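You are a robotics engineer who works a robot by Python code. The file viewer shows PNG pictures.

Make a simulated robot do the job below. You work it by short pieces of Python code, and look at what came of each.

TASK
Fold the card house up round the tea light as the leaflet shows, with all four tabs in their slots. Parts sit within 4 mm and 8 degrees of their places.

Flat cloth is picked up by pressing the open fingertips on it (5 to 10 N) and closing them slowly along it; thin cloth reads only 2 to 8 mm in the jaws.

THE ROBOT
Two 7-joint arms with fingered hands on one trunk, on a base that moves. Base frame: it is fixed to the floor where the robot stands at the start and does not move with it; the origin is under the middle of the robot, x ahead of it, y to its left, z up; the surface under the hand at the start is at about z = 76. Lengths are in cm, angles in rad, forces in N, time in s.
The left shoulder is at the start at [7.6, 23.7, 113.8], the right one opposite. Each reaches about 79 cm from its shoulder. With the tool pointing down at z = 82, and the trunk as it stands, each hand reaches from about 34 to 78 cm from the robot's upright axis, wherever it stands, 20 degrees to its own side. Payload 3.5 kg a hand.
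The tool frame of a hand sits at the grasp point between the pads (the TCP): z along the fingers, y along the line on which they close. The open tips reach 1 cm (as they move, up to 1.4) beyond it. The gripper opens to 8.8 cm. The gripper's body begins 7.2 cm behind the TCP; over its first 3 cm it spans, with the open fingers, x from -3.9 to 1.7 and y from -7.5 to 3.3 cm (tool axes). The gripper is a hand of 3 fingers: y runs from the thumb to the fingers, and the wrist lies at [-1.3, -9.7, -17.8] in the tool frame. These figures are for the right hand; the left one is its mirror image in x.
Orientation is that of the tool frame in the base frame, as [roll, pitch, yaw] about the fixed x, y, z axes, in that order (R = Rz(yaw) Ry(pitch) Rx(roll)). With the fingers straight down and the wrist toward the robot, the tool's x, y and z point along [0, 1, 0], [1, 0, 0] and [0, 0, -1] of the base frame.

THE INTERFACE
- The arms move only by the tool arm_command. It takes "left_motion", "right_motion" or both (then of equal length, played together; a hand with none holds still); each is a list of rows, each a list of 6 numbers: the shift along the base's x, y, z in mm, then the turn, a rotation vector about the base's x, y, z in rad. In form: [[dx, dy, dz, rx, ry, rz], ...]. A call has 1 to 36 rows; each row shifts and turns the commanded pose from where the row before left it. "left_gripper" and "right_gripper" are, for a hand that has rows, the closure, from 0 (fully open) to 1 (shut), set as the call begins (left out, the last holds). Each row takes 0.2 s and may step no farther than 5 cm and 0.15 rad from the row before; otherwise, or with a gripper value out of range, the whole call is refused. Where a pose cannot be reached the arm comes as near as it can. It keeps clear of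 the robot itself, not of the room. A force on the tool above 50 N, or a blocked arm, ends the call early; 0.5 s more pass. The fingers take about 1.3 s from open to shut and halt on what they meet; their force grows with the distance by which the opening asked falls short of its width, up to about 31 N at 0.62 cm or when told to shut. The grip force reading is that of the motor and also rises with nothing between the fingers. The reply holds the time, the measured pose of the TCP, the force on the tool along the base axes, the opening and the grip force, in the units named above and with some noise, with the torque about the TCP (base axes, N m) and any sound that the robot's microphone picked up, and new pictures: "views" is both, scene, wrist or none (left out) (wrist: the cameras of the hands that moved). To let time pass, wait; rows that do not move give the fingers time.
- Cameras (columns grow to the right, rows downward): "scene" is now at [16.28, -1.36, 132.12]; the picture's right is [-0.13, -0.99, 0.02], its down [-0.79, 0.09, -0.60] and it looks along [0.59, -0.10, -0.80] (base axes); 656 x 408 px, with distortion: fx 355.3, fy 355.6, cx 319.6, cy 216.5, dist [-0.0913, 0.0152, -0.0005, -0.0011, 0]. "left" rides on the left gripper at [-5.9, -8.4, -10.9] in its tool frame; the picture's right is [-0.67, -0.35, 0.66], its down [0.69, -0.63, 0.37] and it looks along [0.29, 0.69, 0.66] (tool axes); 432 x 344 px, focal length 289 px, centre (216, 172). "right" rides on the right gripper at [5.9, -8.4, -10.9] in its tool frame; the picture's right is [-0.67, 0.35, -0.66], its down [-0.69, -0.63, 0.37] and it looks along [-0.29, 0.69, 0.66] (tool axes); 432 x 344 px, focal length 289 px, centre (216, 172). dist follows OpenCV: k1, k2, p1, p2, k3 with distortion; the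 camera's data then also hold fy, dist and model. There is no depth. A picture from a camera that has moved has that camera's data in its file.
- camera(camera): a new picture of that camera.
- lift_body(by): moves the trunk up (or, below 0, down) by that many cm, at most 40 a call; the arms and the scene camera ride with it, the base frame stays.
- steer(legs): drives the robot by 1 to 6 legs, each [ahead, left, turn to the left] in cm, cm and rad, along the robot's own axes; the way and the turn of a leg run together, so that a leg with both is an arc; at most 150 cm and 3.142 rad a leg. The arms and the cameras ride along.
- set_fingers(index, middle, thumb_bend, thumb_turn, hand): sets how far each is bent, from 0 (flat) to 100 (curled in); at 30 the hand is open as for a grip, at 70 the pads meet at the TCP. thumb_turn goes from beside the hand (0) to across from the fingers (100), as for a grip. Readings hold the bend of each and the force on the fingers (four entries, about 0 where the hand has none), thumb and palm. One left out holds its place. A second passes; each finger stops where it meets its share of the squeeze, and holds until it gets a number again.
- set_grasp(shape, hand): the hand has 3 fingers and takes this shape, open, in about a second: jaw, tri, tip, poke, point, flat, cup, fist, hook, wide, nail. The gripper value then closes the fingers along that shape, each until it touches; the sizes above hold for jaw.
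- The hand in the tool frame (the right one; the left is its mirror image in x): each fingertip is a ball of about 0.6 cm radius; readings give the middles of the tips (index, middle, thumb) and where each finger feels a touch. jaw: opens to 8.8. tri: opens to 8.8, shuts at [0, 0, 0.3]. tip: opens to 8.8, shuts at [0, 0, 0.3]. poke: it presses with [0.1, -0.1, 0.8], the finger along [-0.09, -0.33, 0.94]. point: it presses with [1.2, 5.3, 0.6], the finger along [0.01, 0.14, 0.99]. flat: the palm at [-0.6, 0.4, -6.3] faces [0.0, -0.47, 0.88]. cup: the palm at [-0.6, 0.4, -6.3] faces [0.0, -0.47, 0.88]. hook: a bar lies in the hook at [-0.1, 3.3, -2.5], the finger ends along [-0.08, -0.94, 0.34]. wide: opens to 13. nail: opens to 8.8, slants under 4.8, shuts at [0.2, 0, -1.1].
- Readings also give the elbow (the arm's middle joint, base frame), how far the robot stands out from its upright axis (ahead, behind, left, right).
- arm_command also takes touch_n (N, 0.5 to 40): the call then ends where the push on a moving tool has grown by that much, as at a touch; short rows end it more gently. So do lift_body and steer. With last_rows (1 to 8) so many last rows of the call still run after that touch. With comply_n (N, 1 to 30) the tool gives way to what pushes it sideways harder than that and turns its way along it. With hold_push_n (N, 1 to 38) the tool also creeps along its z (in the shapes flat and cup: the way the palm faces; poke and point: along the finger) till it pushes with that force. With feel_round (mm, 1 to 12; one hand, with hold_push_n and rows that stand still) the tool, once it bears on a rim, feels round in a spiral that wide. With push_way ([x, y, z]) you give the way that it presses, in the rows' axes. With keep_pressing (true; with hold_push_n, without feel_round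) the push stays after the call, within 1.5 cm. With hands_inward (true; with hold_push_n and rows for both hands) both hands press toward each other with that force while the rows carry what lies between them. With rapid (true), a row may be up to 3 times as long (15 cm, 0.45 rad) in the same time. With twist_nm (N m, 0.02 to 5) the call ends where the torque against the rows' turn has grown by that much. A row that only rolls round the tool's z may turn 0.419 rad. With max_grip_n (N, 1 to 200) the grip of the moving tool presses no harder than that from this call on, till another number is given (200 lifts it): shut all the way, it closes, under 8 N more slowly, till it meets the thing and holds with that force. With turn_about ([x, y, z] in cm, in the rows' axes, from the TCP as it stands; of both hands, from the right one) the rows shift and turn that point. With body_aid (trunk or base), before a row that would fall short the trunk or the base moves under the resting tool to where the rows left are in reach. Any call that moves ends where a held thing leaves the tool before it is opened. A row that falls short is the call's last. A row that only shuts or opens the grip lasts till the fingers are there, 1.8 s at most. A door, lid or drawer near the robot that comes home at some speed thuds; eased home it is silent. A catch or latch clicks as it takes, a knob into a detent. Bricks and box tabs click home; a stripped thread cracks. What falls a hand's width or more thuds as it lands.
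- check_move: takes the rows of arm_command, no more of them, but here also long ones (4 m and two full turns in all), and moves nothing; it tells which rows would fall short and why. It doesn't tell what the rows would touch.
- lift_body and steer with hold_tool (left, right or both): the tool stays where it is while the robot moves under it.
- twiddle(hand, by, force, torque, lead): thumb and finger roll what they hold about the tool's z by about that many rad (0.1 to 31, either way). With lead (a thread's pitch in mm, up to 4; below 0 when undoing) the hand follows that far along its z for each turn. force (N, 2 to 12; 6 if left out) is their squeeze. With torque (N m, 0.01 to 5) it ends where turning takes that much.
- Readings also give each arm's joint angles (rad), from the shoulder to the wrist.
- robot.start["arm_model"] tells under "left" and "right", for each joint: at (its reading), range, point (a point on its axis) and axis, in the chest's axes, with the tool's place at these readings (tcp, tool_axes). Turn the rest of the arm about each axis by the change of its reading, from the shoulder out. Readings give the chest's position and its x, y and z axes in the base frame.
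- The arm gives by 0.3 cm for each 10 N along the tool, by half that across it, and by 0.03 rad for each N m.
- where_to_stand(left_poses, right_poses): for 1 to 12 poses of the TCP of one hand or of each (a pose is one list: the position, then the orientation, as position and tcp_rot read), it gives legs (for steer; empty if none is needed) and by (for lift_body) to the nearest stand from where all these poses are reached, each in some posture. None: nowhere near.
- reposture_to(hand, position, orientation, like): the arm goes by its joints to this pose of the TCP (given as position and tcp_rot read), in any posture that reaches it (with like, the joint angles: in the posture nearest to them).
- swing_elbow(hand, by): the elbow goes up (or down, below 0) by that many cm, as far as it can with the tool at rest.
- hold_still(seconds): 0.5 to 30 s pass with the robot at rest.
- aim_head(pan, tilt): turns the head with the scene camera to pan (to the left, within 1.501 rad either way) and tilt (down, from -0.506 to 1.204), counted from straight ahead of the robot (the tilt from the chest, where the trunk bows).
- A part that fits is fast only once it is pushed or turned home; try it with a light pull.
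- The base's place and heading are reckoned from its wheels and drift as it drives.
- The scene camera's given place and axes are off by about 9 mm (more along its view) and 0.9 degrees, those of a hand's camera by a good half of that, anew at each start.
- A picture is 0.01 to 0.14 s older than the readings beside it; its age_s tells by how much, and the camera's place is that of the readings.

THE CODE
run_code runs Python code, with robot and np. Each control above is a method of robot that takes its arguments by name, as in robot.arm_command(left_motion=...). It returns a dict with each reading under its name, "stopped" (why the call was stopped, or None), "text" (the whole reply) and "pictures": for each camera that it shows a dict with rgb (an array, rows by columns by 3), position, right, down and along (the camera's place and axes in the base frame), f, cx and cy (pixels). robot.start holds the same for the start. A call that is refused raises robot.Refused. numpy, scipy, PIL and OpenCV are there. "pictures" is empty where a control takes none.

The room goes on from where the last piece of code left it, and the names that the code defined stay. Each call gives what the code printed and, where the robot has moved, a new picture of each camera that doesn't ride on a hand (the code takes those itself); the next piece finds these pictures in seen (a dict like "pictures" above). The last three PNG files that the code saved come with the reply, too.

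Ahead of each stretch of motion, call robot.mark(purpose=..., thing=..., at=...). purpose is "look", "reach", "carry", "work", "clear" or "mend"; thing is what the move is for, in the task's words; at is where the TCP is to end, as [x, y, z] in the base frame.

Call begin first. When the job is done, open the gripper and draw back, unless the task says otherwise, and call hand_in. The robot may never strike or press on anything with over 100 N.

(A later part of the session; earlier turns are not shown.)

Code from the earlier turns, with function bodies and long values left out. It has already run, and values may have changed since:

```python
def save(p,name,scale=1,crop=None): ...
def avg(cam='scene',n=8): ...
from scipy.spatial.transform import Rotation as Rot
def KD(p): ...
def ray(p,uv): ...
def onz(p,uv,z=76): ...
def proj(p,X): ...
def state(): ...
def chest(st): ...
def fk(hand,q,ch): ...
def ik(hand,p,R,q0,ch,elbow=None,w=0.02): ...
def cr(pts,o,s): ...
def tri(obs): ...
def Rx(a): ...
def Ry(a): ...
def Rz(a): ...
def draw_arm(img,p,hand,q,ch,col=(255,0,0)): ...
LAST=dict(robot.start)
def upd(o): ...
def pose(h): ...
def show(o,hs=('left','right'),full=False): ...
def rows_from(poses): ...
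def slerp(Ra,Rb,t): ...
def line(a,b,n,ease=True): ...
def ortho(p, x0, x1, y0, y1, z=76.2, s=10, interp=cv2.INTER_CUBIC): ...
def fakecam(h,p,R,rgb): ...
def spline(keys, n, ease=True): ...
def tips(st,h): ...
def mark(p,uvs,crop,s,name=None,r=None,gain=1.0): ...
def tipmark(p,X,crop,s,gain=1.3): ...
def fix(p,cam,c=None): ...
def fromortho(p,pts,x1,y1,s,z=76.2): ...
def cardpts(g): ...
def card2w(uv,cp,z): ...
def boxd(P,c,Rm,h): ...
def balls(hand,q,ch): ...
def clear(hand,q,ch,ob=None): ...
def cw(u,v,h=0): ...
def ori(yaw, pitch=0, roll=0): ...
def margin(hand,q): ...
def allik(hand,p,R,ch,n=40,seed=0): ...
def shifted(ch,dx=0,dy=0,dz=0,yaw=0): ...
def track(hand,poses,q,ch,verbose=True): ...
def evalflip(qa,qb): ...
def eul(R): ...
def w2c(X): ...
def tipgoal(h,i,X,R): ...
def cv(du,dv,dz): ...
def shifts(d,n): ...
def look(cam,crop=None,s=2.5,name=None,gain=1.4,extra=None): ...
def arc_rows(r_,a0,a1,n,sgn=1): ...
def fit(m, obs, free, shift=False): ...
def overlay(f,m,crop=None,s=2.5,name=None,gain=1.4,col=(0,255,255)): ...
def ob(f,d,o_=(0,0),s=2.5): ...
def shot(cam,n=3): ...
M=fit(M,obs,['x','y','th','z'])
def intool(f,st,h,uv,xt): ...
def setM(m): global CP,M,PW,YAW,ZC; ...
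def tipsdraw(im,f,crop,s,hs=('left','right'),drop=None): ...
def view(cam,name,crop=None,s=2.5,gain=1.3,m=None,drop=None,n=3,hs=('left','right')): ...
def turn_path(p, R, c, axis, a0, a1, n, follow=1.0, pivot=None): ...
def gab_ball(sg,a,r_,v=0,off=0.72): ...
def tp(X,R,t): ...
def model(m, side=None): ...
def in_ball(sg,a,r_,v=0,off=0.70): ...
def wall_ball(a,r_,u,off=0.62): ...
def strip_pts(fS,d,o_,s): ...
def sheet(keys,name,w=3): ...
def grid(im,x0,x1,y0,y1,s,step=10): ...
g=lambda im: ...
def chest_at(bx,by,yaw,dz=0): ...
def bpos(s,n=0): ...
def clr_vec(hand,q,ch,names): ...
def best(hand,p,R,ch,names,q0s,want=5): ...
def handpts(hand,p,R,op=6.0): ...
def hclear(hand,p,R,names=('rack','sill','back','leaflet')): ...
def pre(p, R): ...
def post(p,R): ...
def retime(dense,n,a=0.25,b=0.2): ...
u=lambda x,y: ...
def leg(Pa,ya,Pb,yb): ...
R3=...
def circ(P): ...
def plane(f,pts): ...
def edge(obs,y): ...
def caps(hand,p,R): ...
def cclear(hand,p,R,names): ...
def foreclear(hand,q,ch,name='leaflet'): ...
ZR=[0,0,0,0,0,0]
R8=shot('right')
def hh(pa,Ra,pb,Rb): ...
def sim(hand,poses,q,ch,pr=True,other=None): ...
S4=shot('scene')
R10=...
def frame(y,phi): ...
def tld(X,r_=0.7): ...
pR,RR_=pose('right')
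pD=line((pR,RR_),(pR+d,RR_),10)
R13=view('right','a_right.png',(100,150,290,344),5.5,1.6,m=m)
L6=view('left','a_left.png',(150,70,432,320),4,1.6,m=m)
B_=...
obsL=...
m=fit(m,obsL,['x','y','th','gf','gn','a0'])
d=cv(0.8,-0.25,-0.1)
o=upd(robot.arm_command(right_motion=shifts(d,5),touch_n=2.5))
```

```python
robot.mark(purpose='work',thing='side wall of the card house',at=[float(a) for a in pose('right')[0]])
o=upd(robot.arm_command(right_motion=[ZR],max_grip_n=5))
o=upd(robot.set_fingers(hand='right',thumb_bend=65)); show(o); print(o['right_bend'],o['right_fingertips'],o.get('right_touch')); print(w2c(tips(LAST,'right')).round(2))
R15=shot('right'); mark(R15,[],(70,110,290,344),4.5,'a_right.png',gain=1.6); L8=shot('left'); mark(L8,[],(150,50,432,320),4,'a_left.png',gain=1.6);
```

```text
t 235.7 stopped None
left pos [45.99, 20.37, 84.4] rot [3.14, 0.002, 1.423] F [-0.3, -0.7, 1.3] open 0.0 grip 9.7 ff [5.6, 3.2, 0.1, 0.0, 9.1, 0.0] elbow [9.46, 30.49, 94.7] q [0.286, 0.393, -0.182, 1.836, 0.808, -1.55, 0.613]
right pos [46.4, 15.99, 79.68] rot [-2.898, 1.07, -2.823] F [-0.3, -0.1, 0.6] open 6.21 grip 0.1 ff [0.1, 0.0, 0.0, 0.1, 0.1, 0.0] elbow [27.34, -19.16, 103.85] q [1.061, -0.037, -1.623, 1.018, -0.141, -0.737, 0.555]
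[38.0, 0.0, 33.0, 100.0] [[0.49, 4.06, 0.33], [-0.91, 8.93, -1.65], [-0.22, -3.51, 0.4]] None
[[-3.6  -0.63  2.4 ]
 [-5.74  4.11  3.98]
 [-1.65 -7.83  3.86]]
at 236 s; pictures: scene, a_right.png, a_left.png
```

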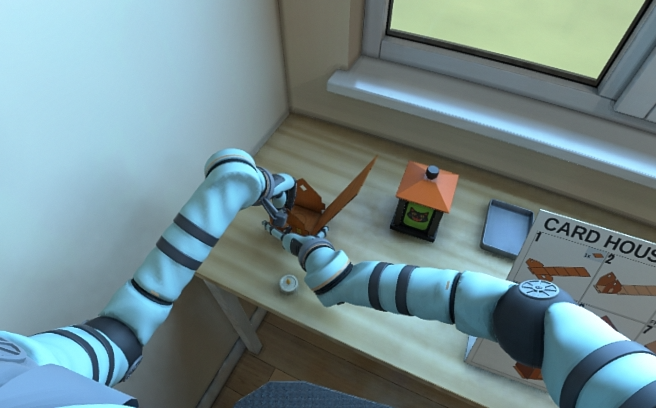

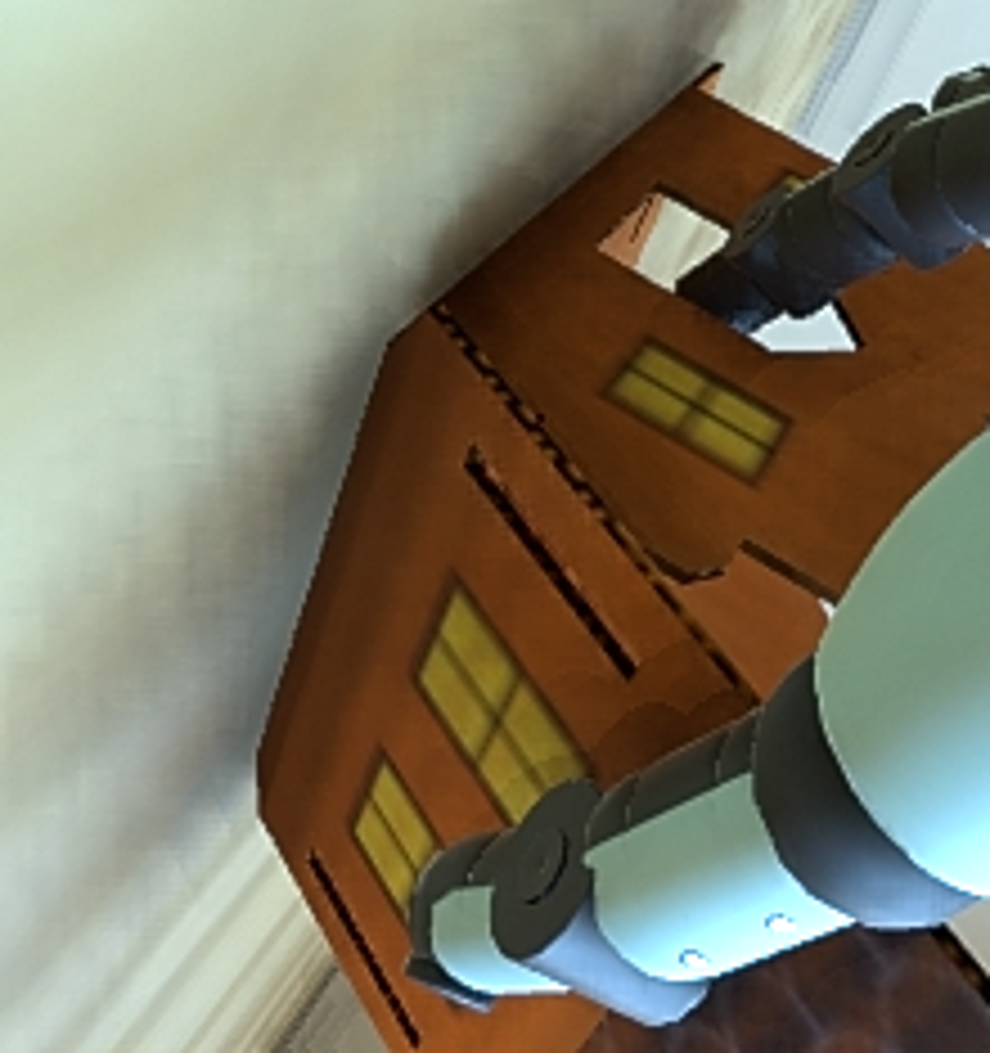

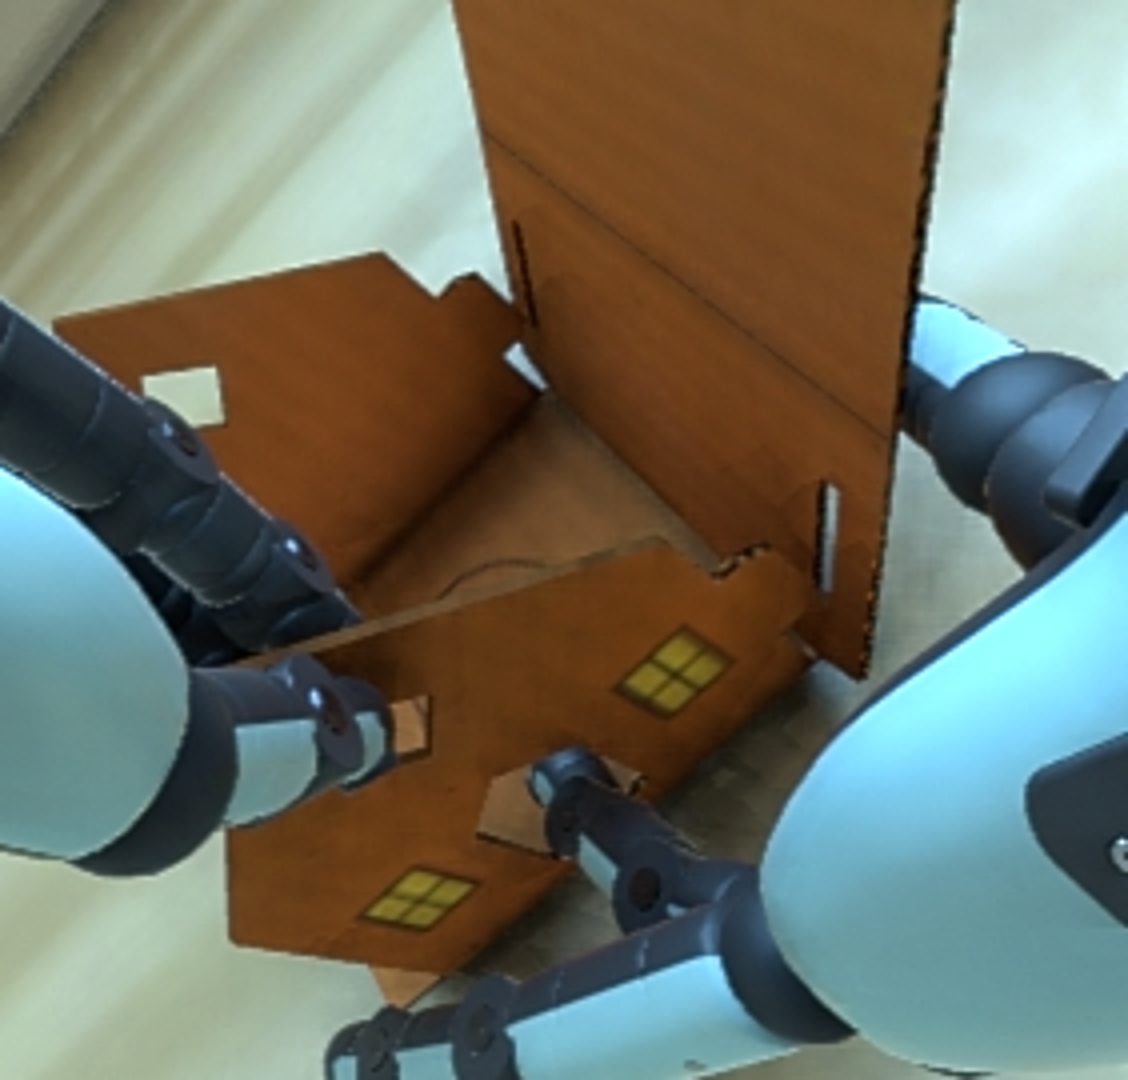

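```python
def st():
    print(LAST['right_bend'],LAST['right_fingertips'],o.get('right_touch')); print(w2c(tips(LAST,'right')).round(2))
o=upd(robot.hold_still(seconds=1.0)); show(o); st()
R15=shot('right'); mark(R15,[],(70,110,290,344),4.5,'a_right.png',gain=1.6); L8=shot('left'); mark(L8,[],(150,50,432,320),4,'a_left.png',gain=1.6);
```

```text
t 236.7 stopped None
left pos [45.99, 20.37, 84.4] rot [3.14, 0.002, 1.423] F [0.2, -0.1, 1.3] open 0.0 grip 9.8 ff [5.7, 3.1, 0.0, 0.1, 9.1, 0.1] elbow [9.46, 30.49, 94.7] q [0.286, 0.393, -0.182, 1.836, 0.808, -1.55, 0.613]
right pos [46.4, 15.99, 79.68] rot [-2.898, 1.07, -2.823] F [0.1, -0.5, 0.4] open 5.81 grip 0.1 ff [0.0, 0.0, 0.1, 0.0, 0.2, 0.0] elbow [27.34, -19.16, 103.85] q [1.061, -0.037, -1.623, 1.018, -0.141, -0.737, 0.555]
[38.0, 0.0, 33.0, 100.0] [[0.49, 4.06, 0.33], [-0.91, 8.93, -1.65], [-0.25, -3.24, 0.52]] None
[[-3.6  -0.63  2.4 ]
 [-5.74  4.11  3.98]
 [-1.59 -7.55  3.8 ]]
at 237 s; pictures: scene, a_right.png, a_left.png
```

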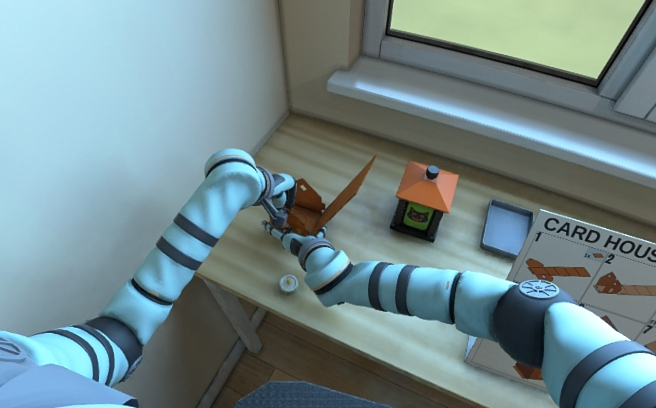

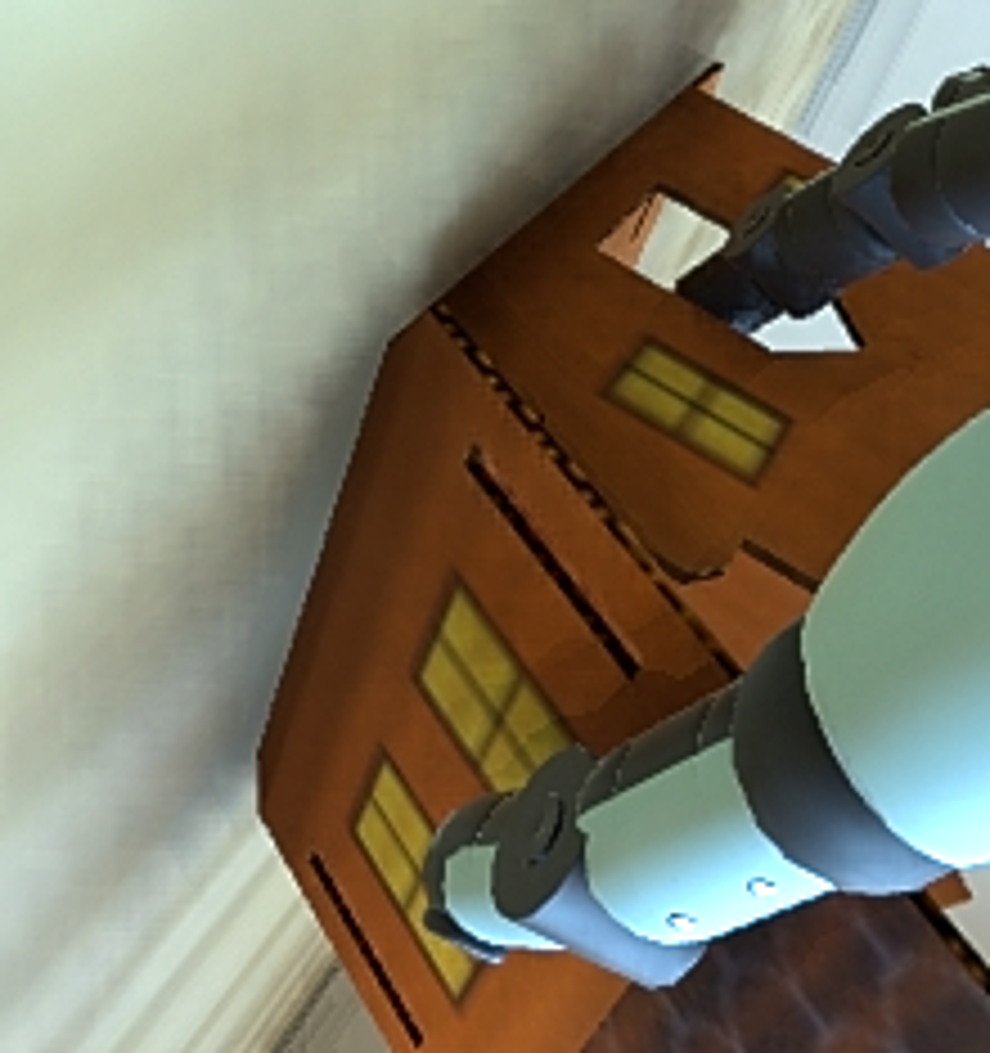

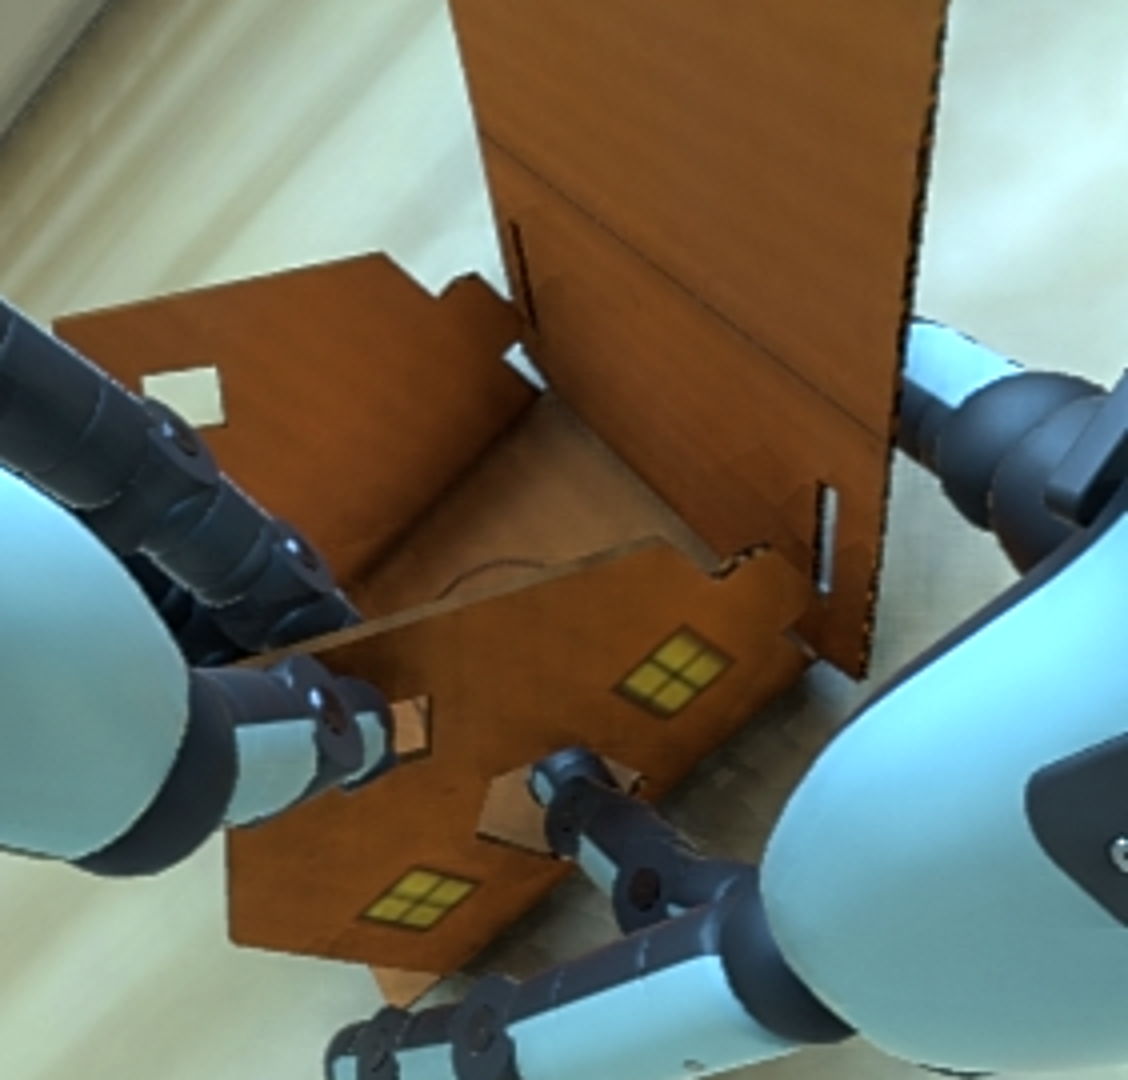

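```python
o=upd(robot.set_fingers(hand='right',thumb_bend=90)); show(o,['right'],full=False); st()
print([l for l in o['text'].split('\n') if l.startswith('right_shape')])
R15=shot('right'); mark(R15,[],(70,110,290,344),4.5,'a_right.png',gain=1.6); L8=shot('left'); mark(L8,[],(150,50,432,320),4,'a_left.png',gain=1.6);
```

```text
t 238.0 stopped None
right pos [46.41, 15.98, 79.68] rot [-2.898, 1.07, -2.823] F [-0.5, 0.0, 0.2] open 4.16 grip 0.8 ff [0.0, 0.0, 0.0, 0.1, 0.4, 0.0] elbow [27.34, -19.16, 103.85] q [1.061, -0.037, -1.623, 1.018, -0.141, -0.737, 0.555]
[38.0, 0.0, 36.0, 100.0] [[0.49, 4.06, 0.33], [-0.91, 8.93, -1.65], [-0.03, -1.51, 0.37]] [None, None, [-0.22, -0.9, 0.48]]
[[-3.59 -0.64  2.4 ]
 [-5.73  4.1   3.98]
 [-2.17 -5.94  3.48]]
['right_shape: fingers']
at 238 s; pictures: scene, a_right.png, a_left.png
```

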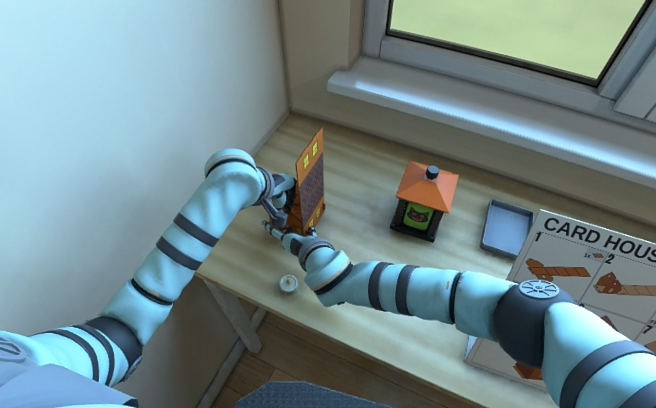

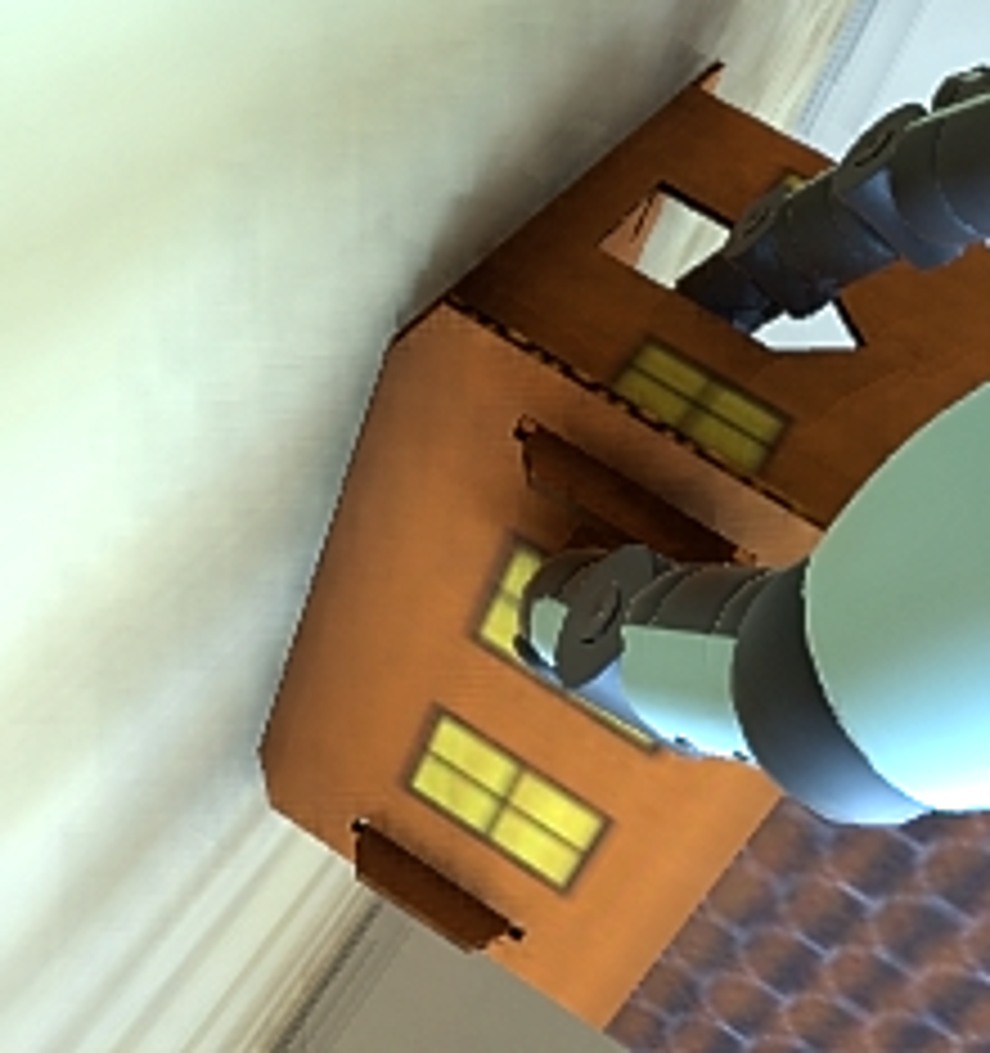

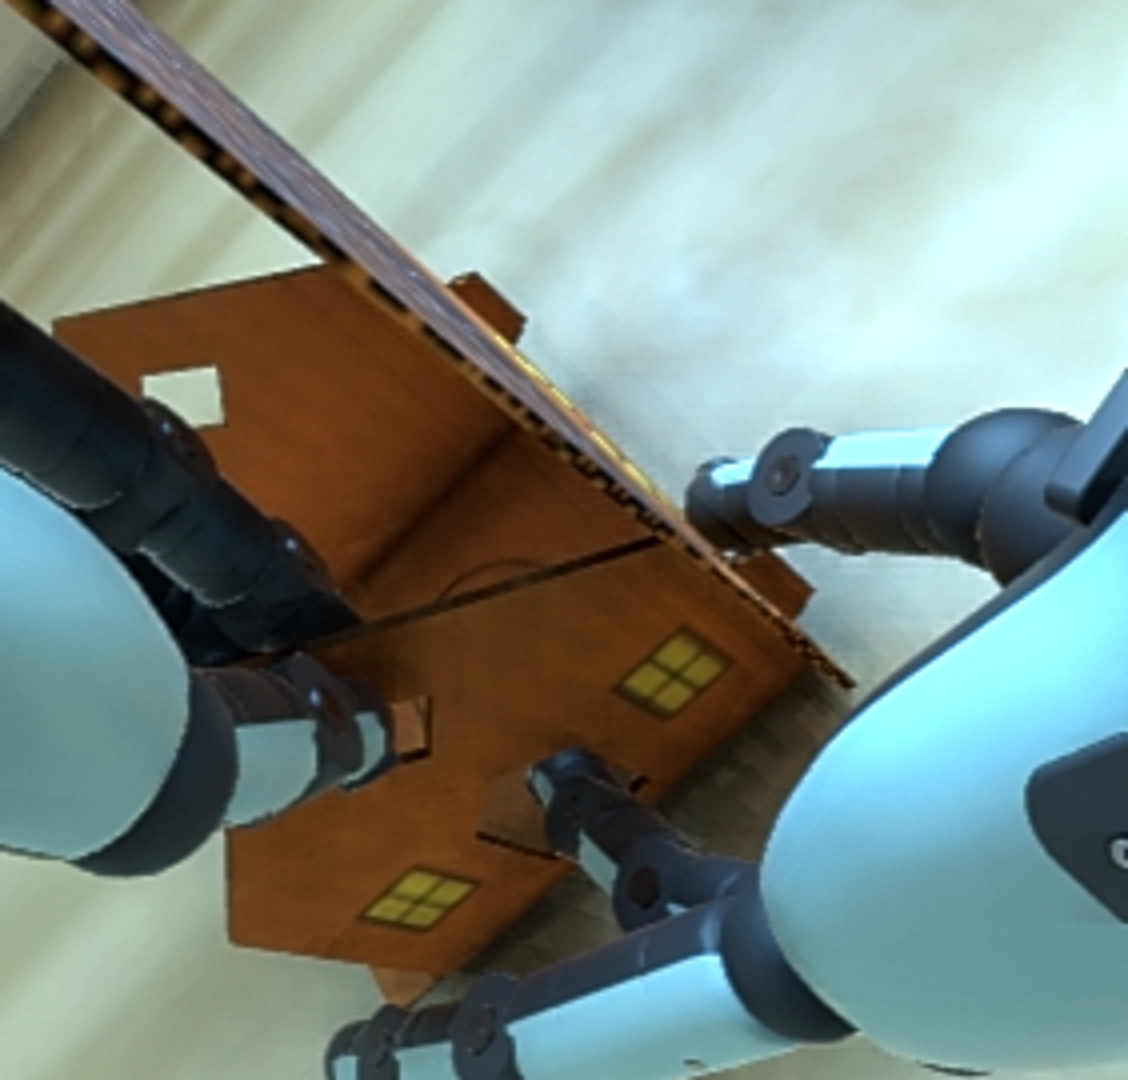

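```python
o=upd(robot.hold_still(seconds=0.5)); show(o); st()
R16=shot('right'); mark(R16,[],(70,110,290,344),4.5,'a_right.png',gain=1.3); L9=shot('left'); mark(L9,[],(150,50,432,320),4,'a_left.png',gain=1.6);
```

```text
t 238.9 stopped None
left pos [45.99, 20.41, 84.39] rot [3.14, 0.0, 1.423] F [-1.2, 1.4, 0.6] open 0.0 grip 10.0 ff [5.5, 3.3, 0.0, 0.0, 8.9, 0.0] elbow [9.46, 30.49, 94.7] q [0.286, 0.394, -0.18, 1.836, 0.81, -1.548, 0.613]
right pos [46.44, 15.97, 79.72] rot [-2.898, 1.07, -2.823] F [0.3, -2.3, 0.9] open 3.08 grip 0.9 ff [0.4, 0.0, 0.1, 0.0, 2.7, 0.0] elbow [27.34, -19.16, 103.85] q [1.063, -0.035, -1.621, 1.019, -0.14, -0.737, 0.555]
[37.0, 0.0, 73.0, 98.0] [[0.52, 4.16, 0.41], [-0.91, 8.93, -1.65], [0.43, -0.32, 0.2]] [[0.58, 3.69, -0.15], None, [0.46, 0.05, 0.04]]
[[-3.52 -0.55  2.36]
 [-5.7   4.1   4.02]
 [-2.73 -4.91  3.06]]
at 239 s; pictures: scene, a_right.png, a_left.png
```

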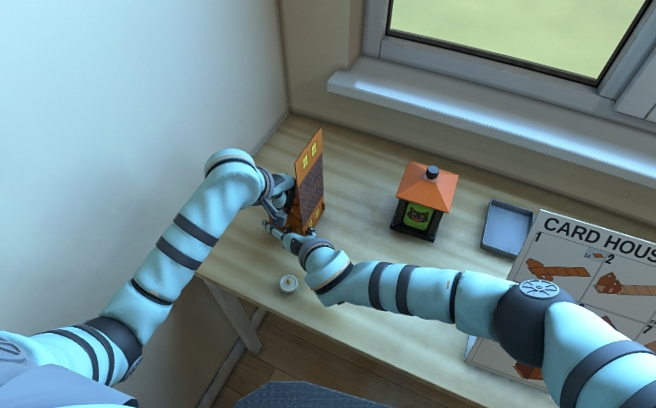

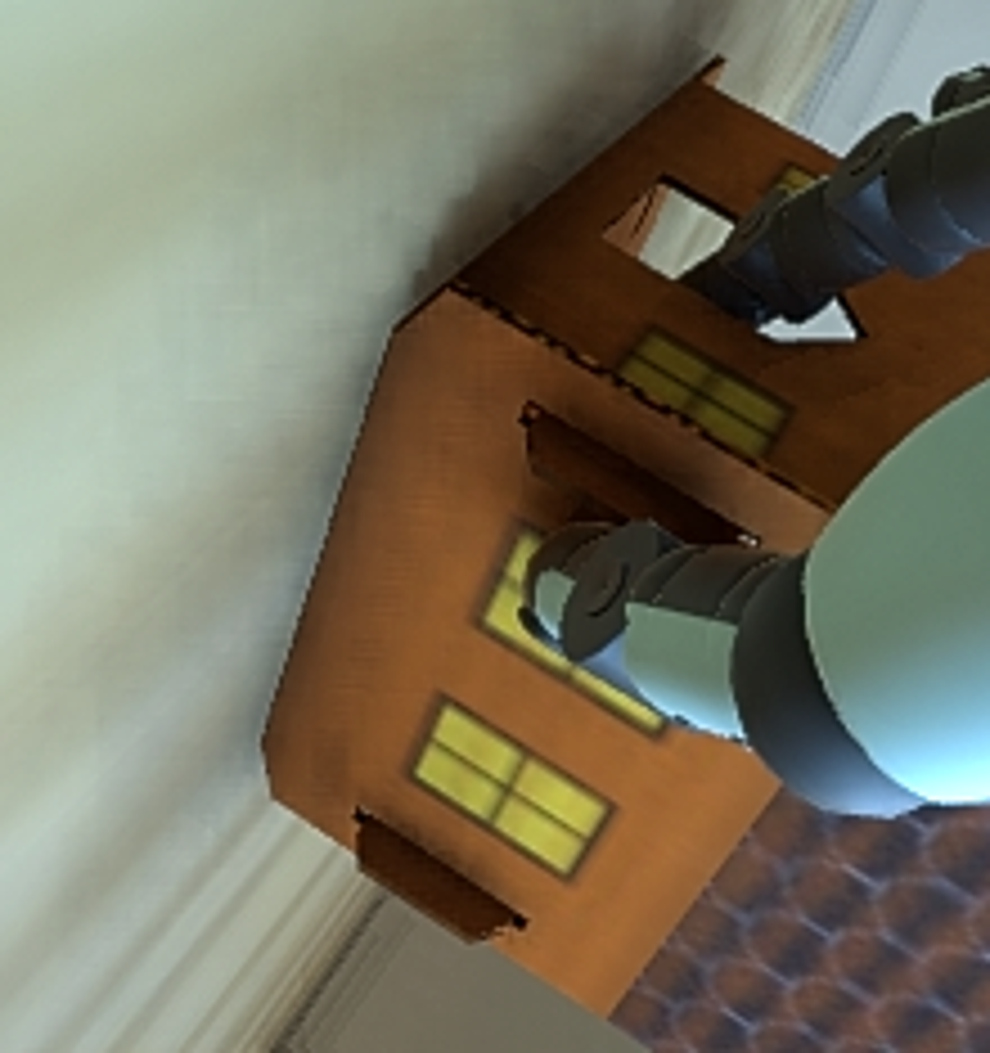

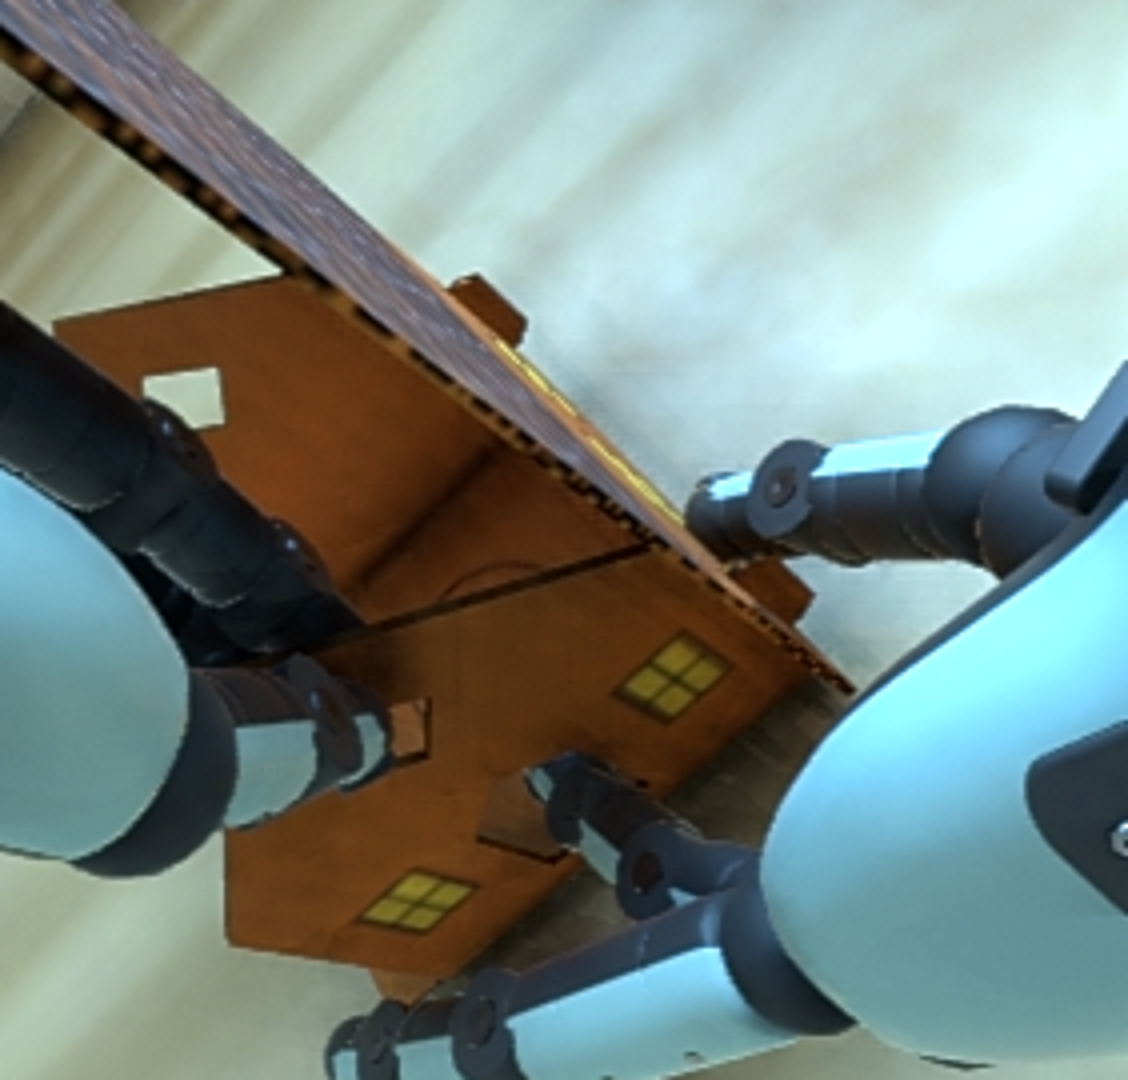

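```python
o=upd(robot.set_fingers(hand='right',index=52)); show(o); st()
R16=shot('right'); mark(R16,[],(70,110,290,344),4.5,'a_right.png',gain=1.3); L9=shot('left'); mark(L9,[],(150,50,432,320),4,'a_left.png',gain=1.6);
```

```text
t 239.9 stopped None
left pos [45.98, 20.39, 84.39] rot [3.14, 0.002, 1.423] F [0.2, 1.4, 1.5] open 0.0 grip 10.4 ff [5.4, 3.0, 0.1, 0.0, 9.0, 0.0] elbow [9.46, 30.49, 94.7] q [0.286, 0.393, -0.18, 1.836, 0.808, -1.55, 0.613]
right pos [46.43, 16.01, 79.73] rot [-2.898, 1.07, -2.823] F [1.2, -0.7, 1.2] open 2.95 grip 3.0 ff [2.6, 0.0, 0.0, 0.0, 3.4, 0.0] elbow [27.34, -19.16, 103.85] q [1.063, -0.037, -1.621, 1.018, -0.14, -0.737, 0.557]
[39.0, 0.0, 73.0, 98.0] [[0.69, 3.98, 0.29], [-0.91, 8.93, -1.65], [0.56, -0.49, 0.2]] [[0.79, 3.61, 0.05], None, [0.39, -0.11, -0.04]]
[[-3.68 -0.73  2.3 ]
 [-5.71  4.13  4.03]
 [-2.77 -5.06  2.97]]
at 240 s; pictures: scene, a_right.png, a_left.png
```

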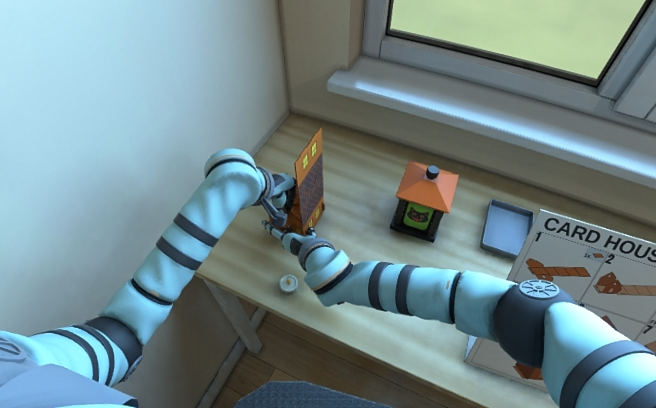

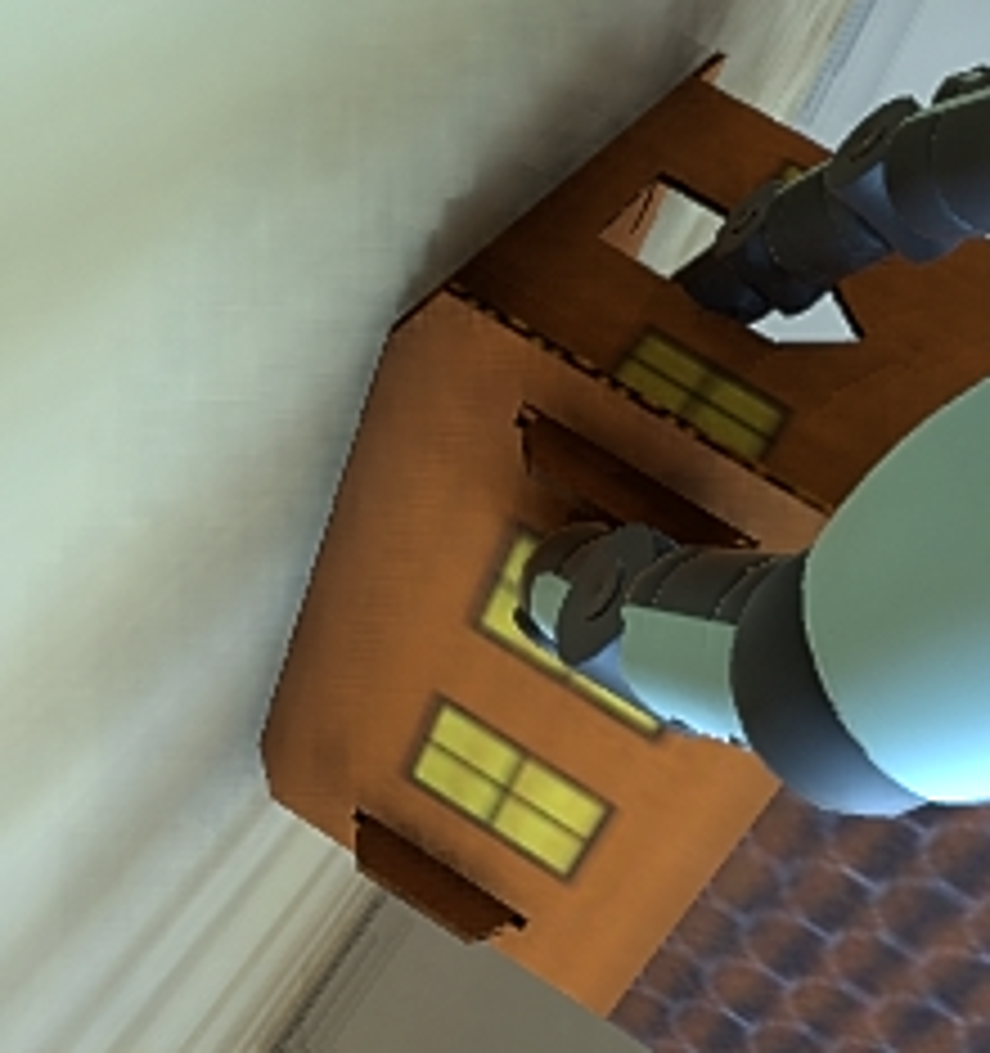

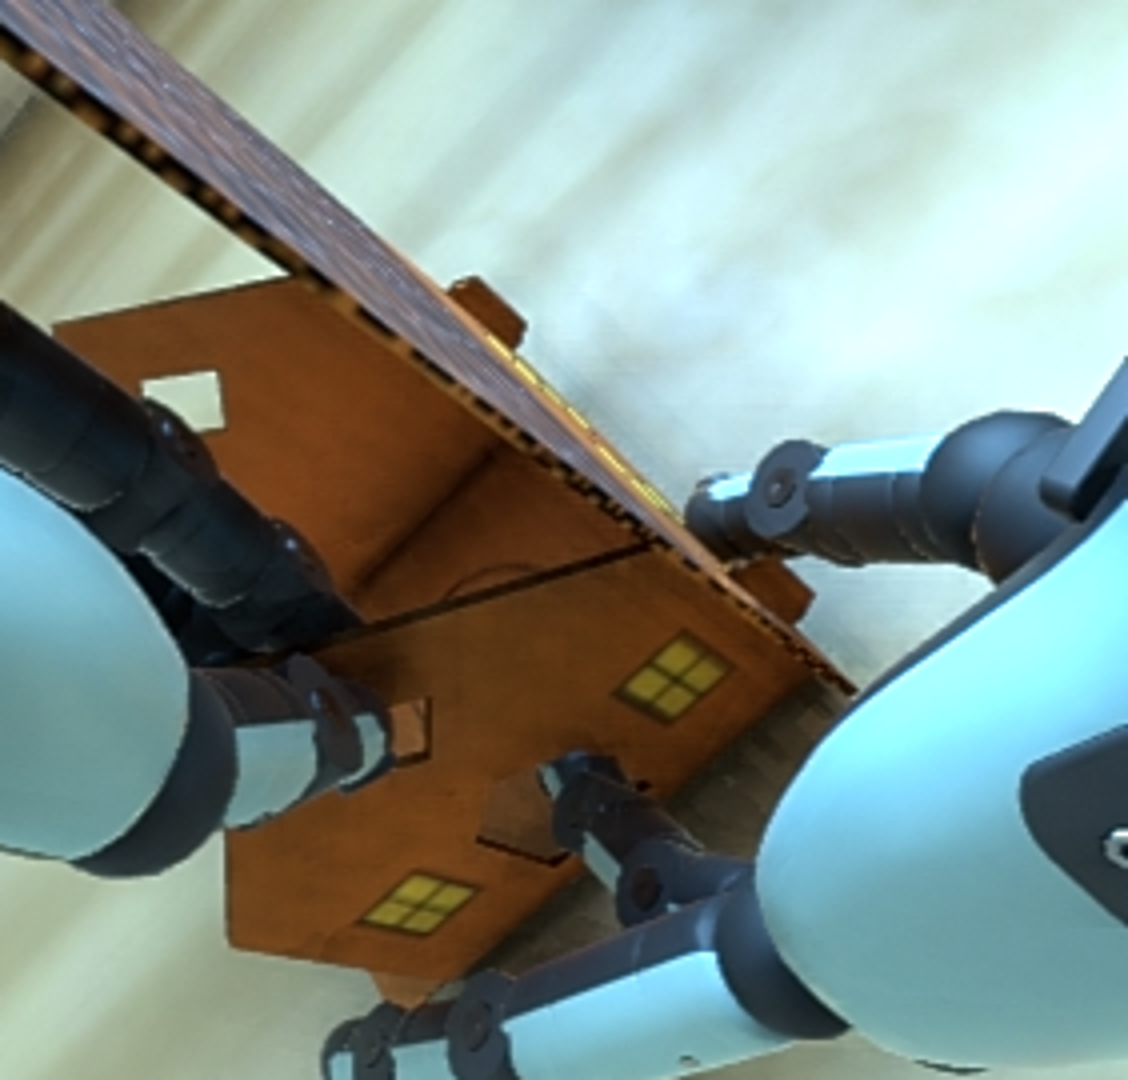

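```python
def toolpt(f,st_pose,uv,x):
    p_,R_=st_pose; o_=R_.T@(f['position']-p_); d=R_.T@ray(f,[uv])[0]; return o_+d*(x-o_[0])/d[0]
ps8=(np.array([71.72,-42.11,77.41]),Rot.from_euler('xyz',[3.14,-0.277,0.608]).as_matrix())
ps3=(np.array([64.95,-47.17,89.84]),Rot.from_euler('xyz',[-3.141,0.006,0.558]).as_matrix())
for nm,px,x in (('DIP',(558,457),1.1),('PIP',(636,392),1.25),('MCP',(825,305),1.4),('thIP',(482,718),0.75)):
    print('held',nm,[toolpt(R8,ps8,u(*px),x+e).round(1) for e in (-0.2,0.2)])
for nm,px,x in (('DIP',(591,408),1.1),('PIP',(652,367),1.25),('thIP',(465,770),0.75)):
    print('open6.4',nm,[toolpt(R3,ps3,u(*px),x+e).round(1) for e in (-0.2,0.2)])
# left fingers seen from the right camera while pinching
print(w2c(tips(LAST,'left')).round(2))
mark(R10,[],(280,0,432,100),7,'a.png',gain=1.5); mark(S4,[],(430,80,656,220),5,'b.png',gain=1.2);
```

```text
held DIP [array([ 0.9,  3.1, -0.1]), array([ 1.3,  2.3, -0.9])]
held PIP [array([ 1. ,  3.8, -2.3]), array([ 1.5,  2.9, -3. ])]
held MCP [array([ 1.2,  3. , -6.7]), array([ 1.6,  2.1, -7.1])]
held thIP [array([ 0.5, -3.1, -1.1]), array([ 1. , -3.4, -1.8])]
open6.4 DIP [array([ 0.9,  4.1, -0.9]), array([ 1.3,  3.2, -1.7])]
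open6.4 PIP [array([ 1. ,  4.1, -2.8]), array([ 1.5,  3.1, -3.5])]
open6.4 thIP [array([ 0.5, -4. , -1.6]), array([ 1. , -4.3, -2.3])]
[[-3.42 -0.58  7.84]
 [-3.35  0.63  7.84]
 [-4.1  -0.23  7.9 ]]
at 240 s; pictures: a.png, b.png
```

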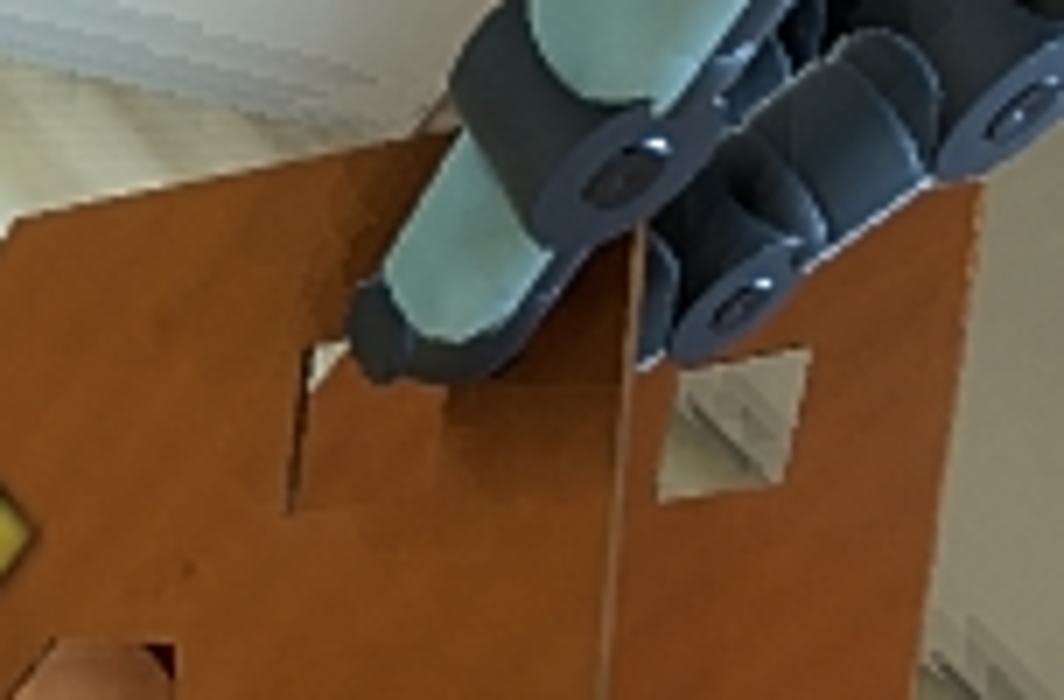

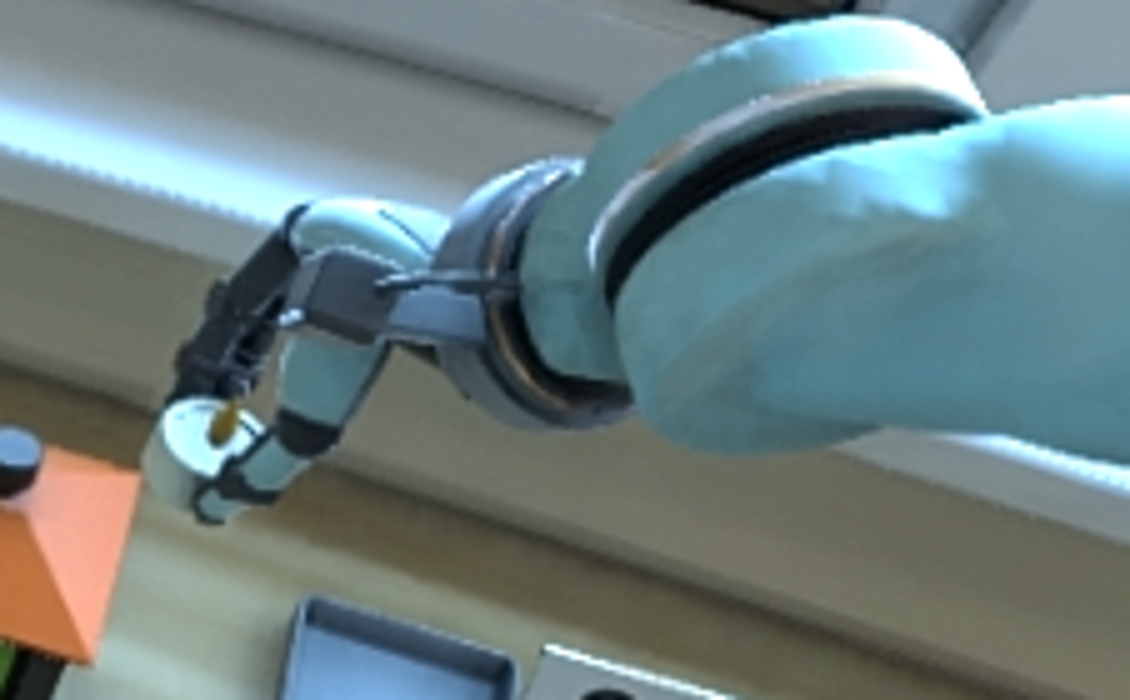

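```python
robot.mark(purpose='clear',thing='gable of the card house',at=[45.5,21.5,90])
o=upd(robot.arm_command(left_motion=[ZR],left_gripper=0.72,max_grip_n=200)); show(o); st(); print(w2c(tips(LAST,'left')).round(2))
R17=view('right','a_right.png',(70,110,290,344),4.5,1.3,m=dict(M,a0=90)); L10=view('left','a_left.png',(100,30,432,320),3.4,1.6,m=dict(M,a0=90))
```

```text
t 241.5 stopped None
left pos [46.03, 20.47, 84.55] rot [3.14, 0.002, 1.423] F [-0.3, -0.1, 0.2] open 2.57 grip 0.1 ff [0.0, 0.1, 0.0, 0.0, 0.1, 0.0] elbow [9.46, 30.49, 94.7] q [0.286, 0.393, -0.182, 1.834, 0.806, -1.548, 0.613]
right pos [46.42, 16.02, 79.73] rot [-2.898, 1.07, -2.823] F [0.3, -0.4, 0.4] open 2.94 grip 2.3 ff [2.7, 0.0, 0.1, 0.0, 2.9, 0.0] elbow [27.34, -19.16, 103.85] q [1.063, -0.037, -1.621, 1.019, -0.14, -0.737, 0.555]
  | left joints allow a turn about the tool's z of: [4.712, -1.222]
[39.0, 0.0, 73.0, 98.0] [[0.69, 3.98, 0.29], [-0.91, 8.93, -1.65], [0.56, -0.49, 0.2]] [[0.84, 3.61, -0.02], None, [0.43, 0.01, -0.03]]
[[-3.69 -0.72  2.3 ]
 [-5.72  4.14  4.03]
 [-2.78 -5.05  2.97]]
[[-1.9  -0.77  8.  ]
 [-1.83  0.69  7.98]
 [-5.55  0.02  8.18]]
at 241 s; pictures: scene, a_right.png, a_left.png
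```

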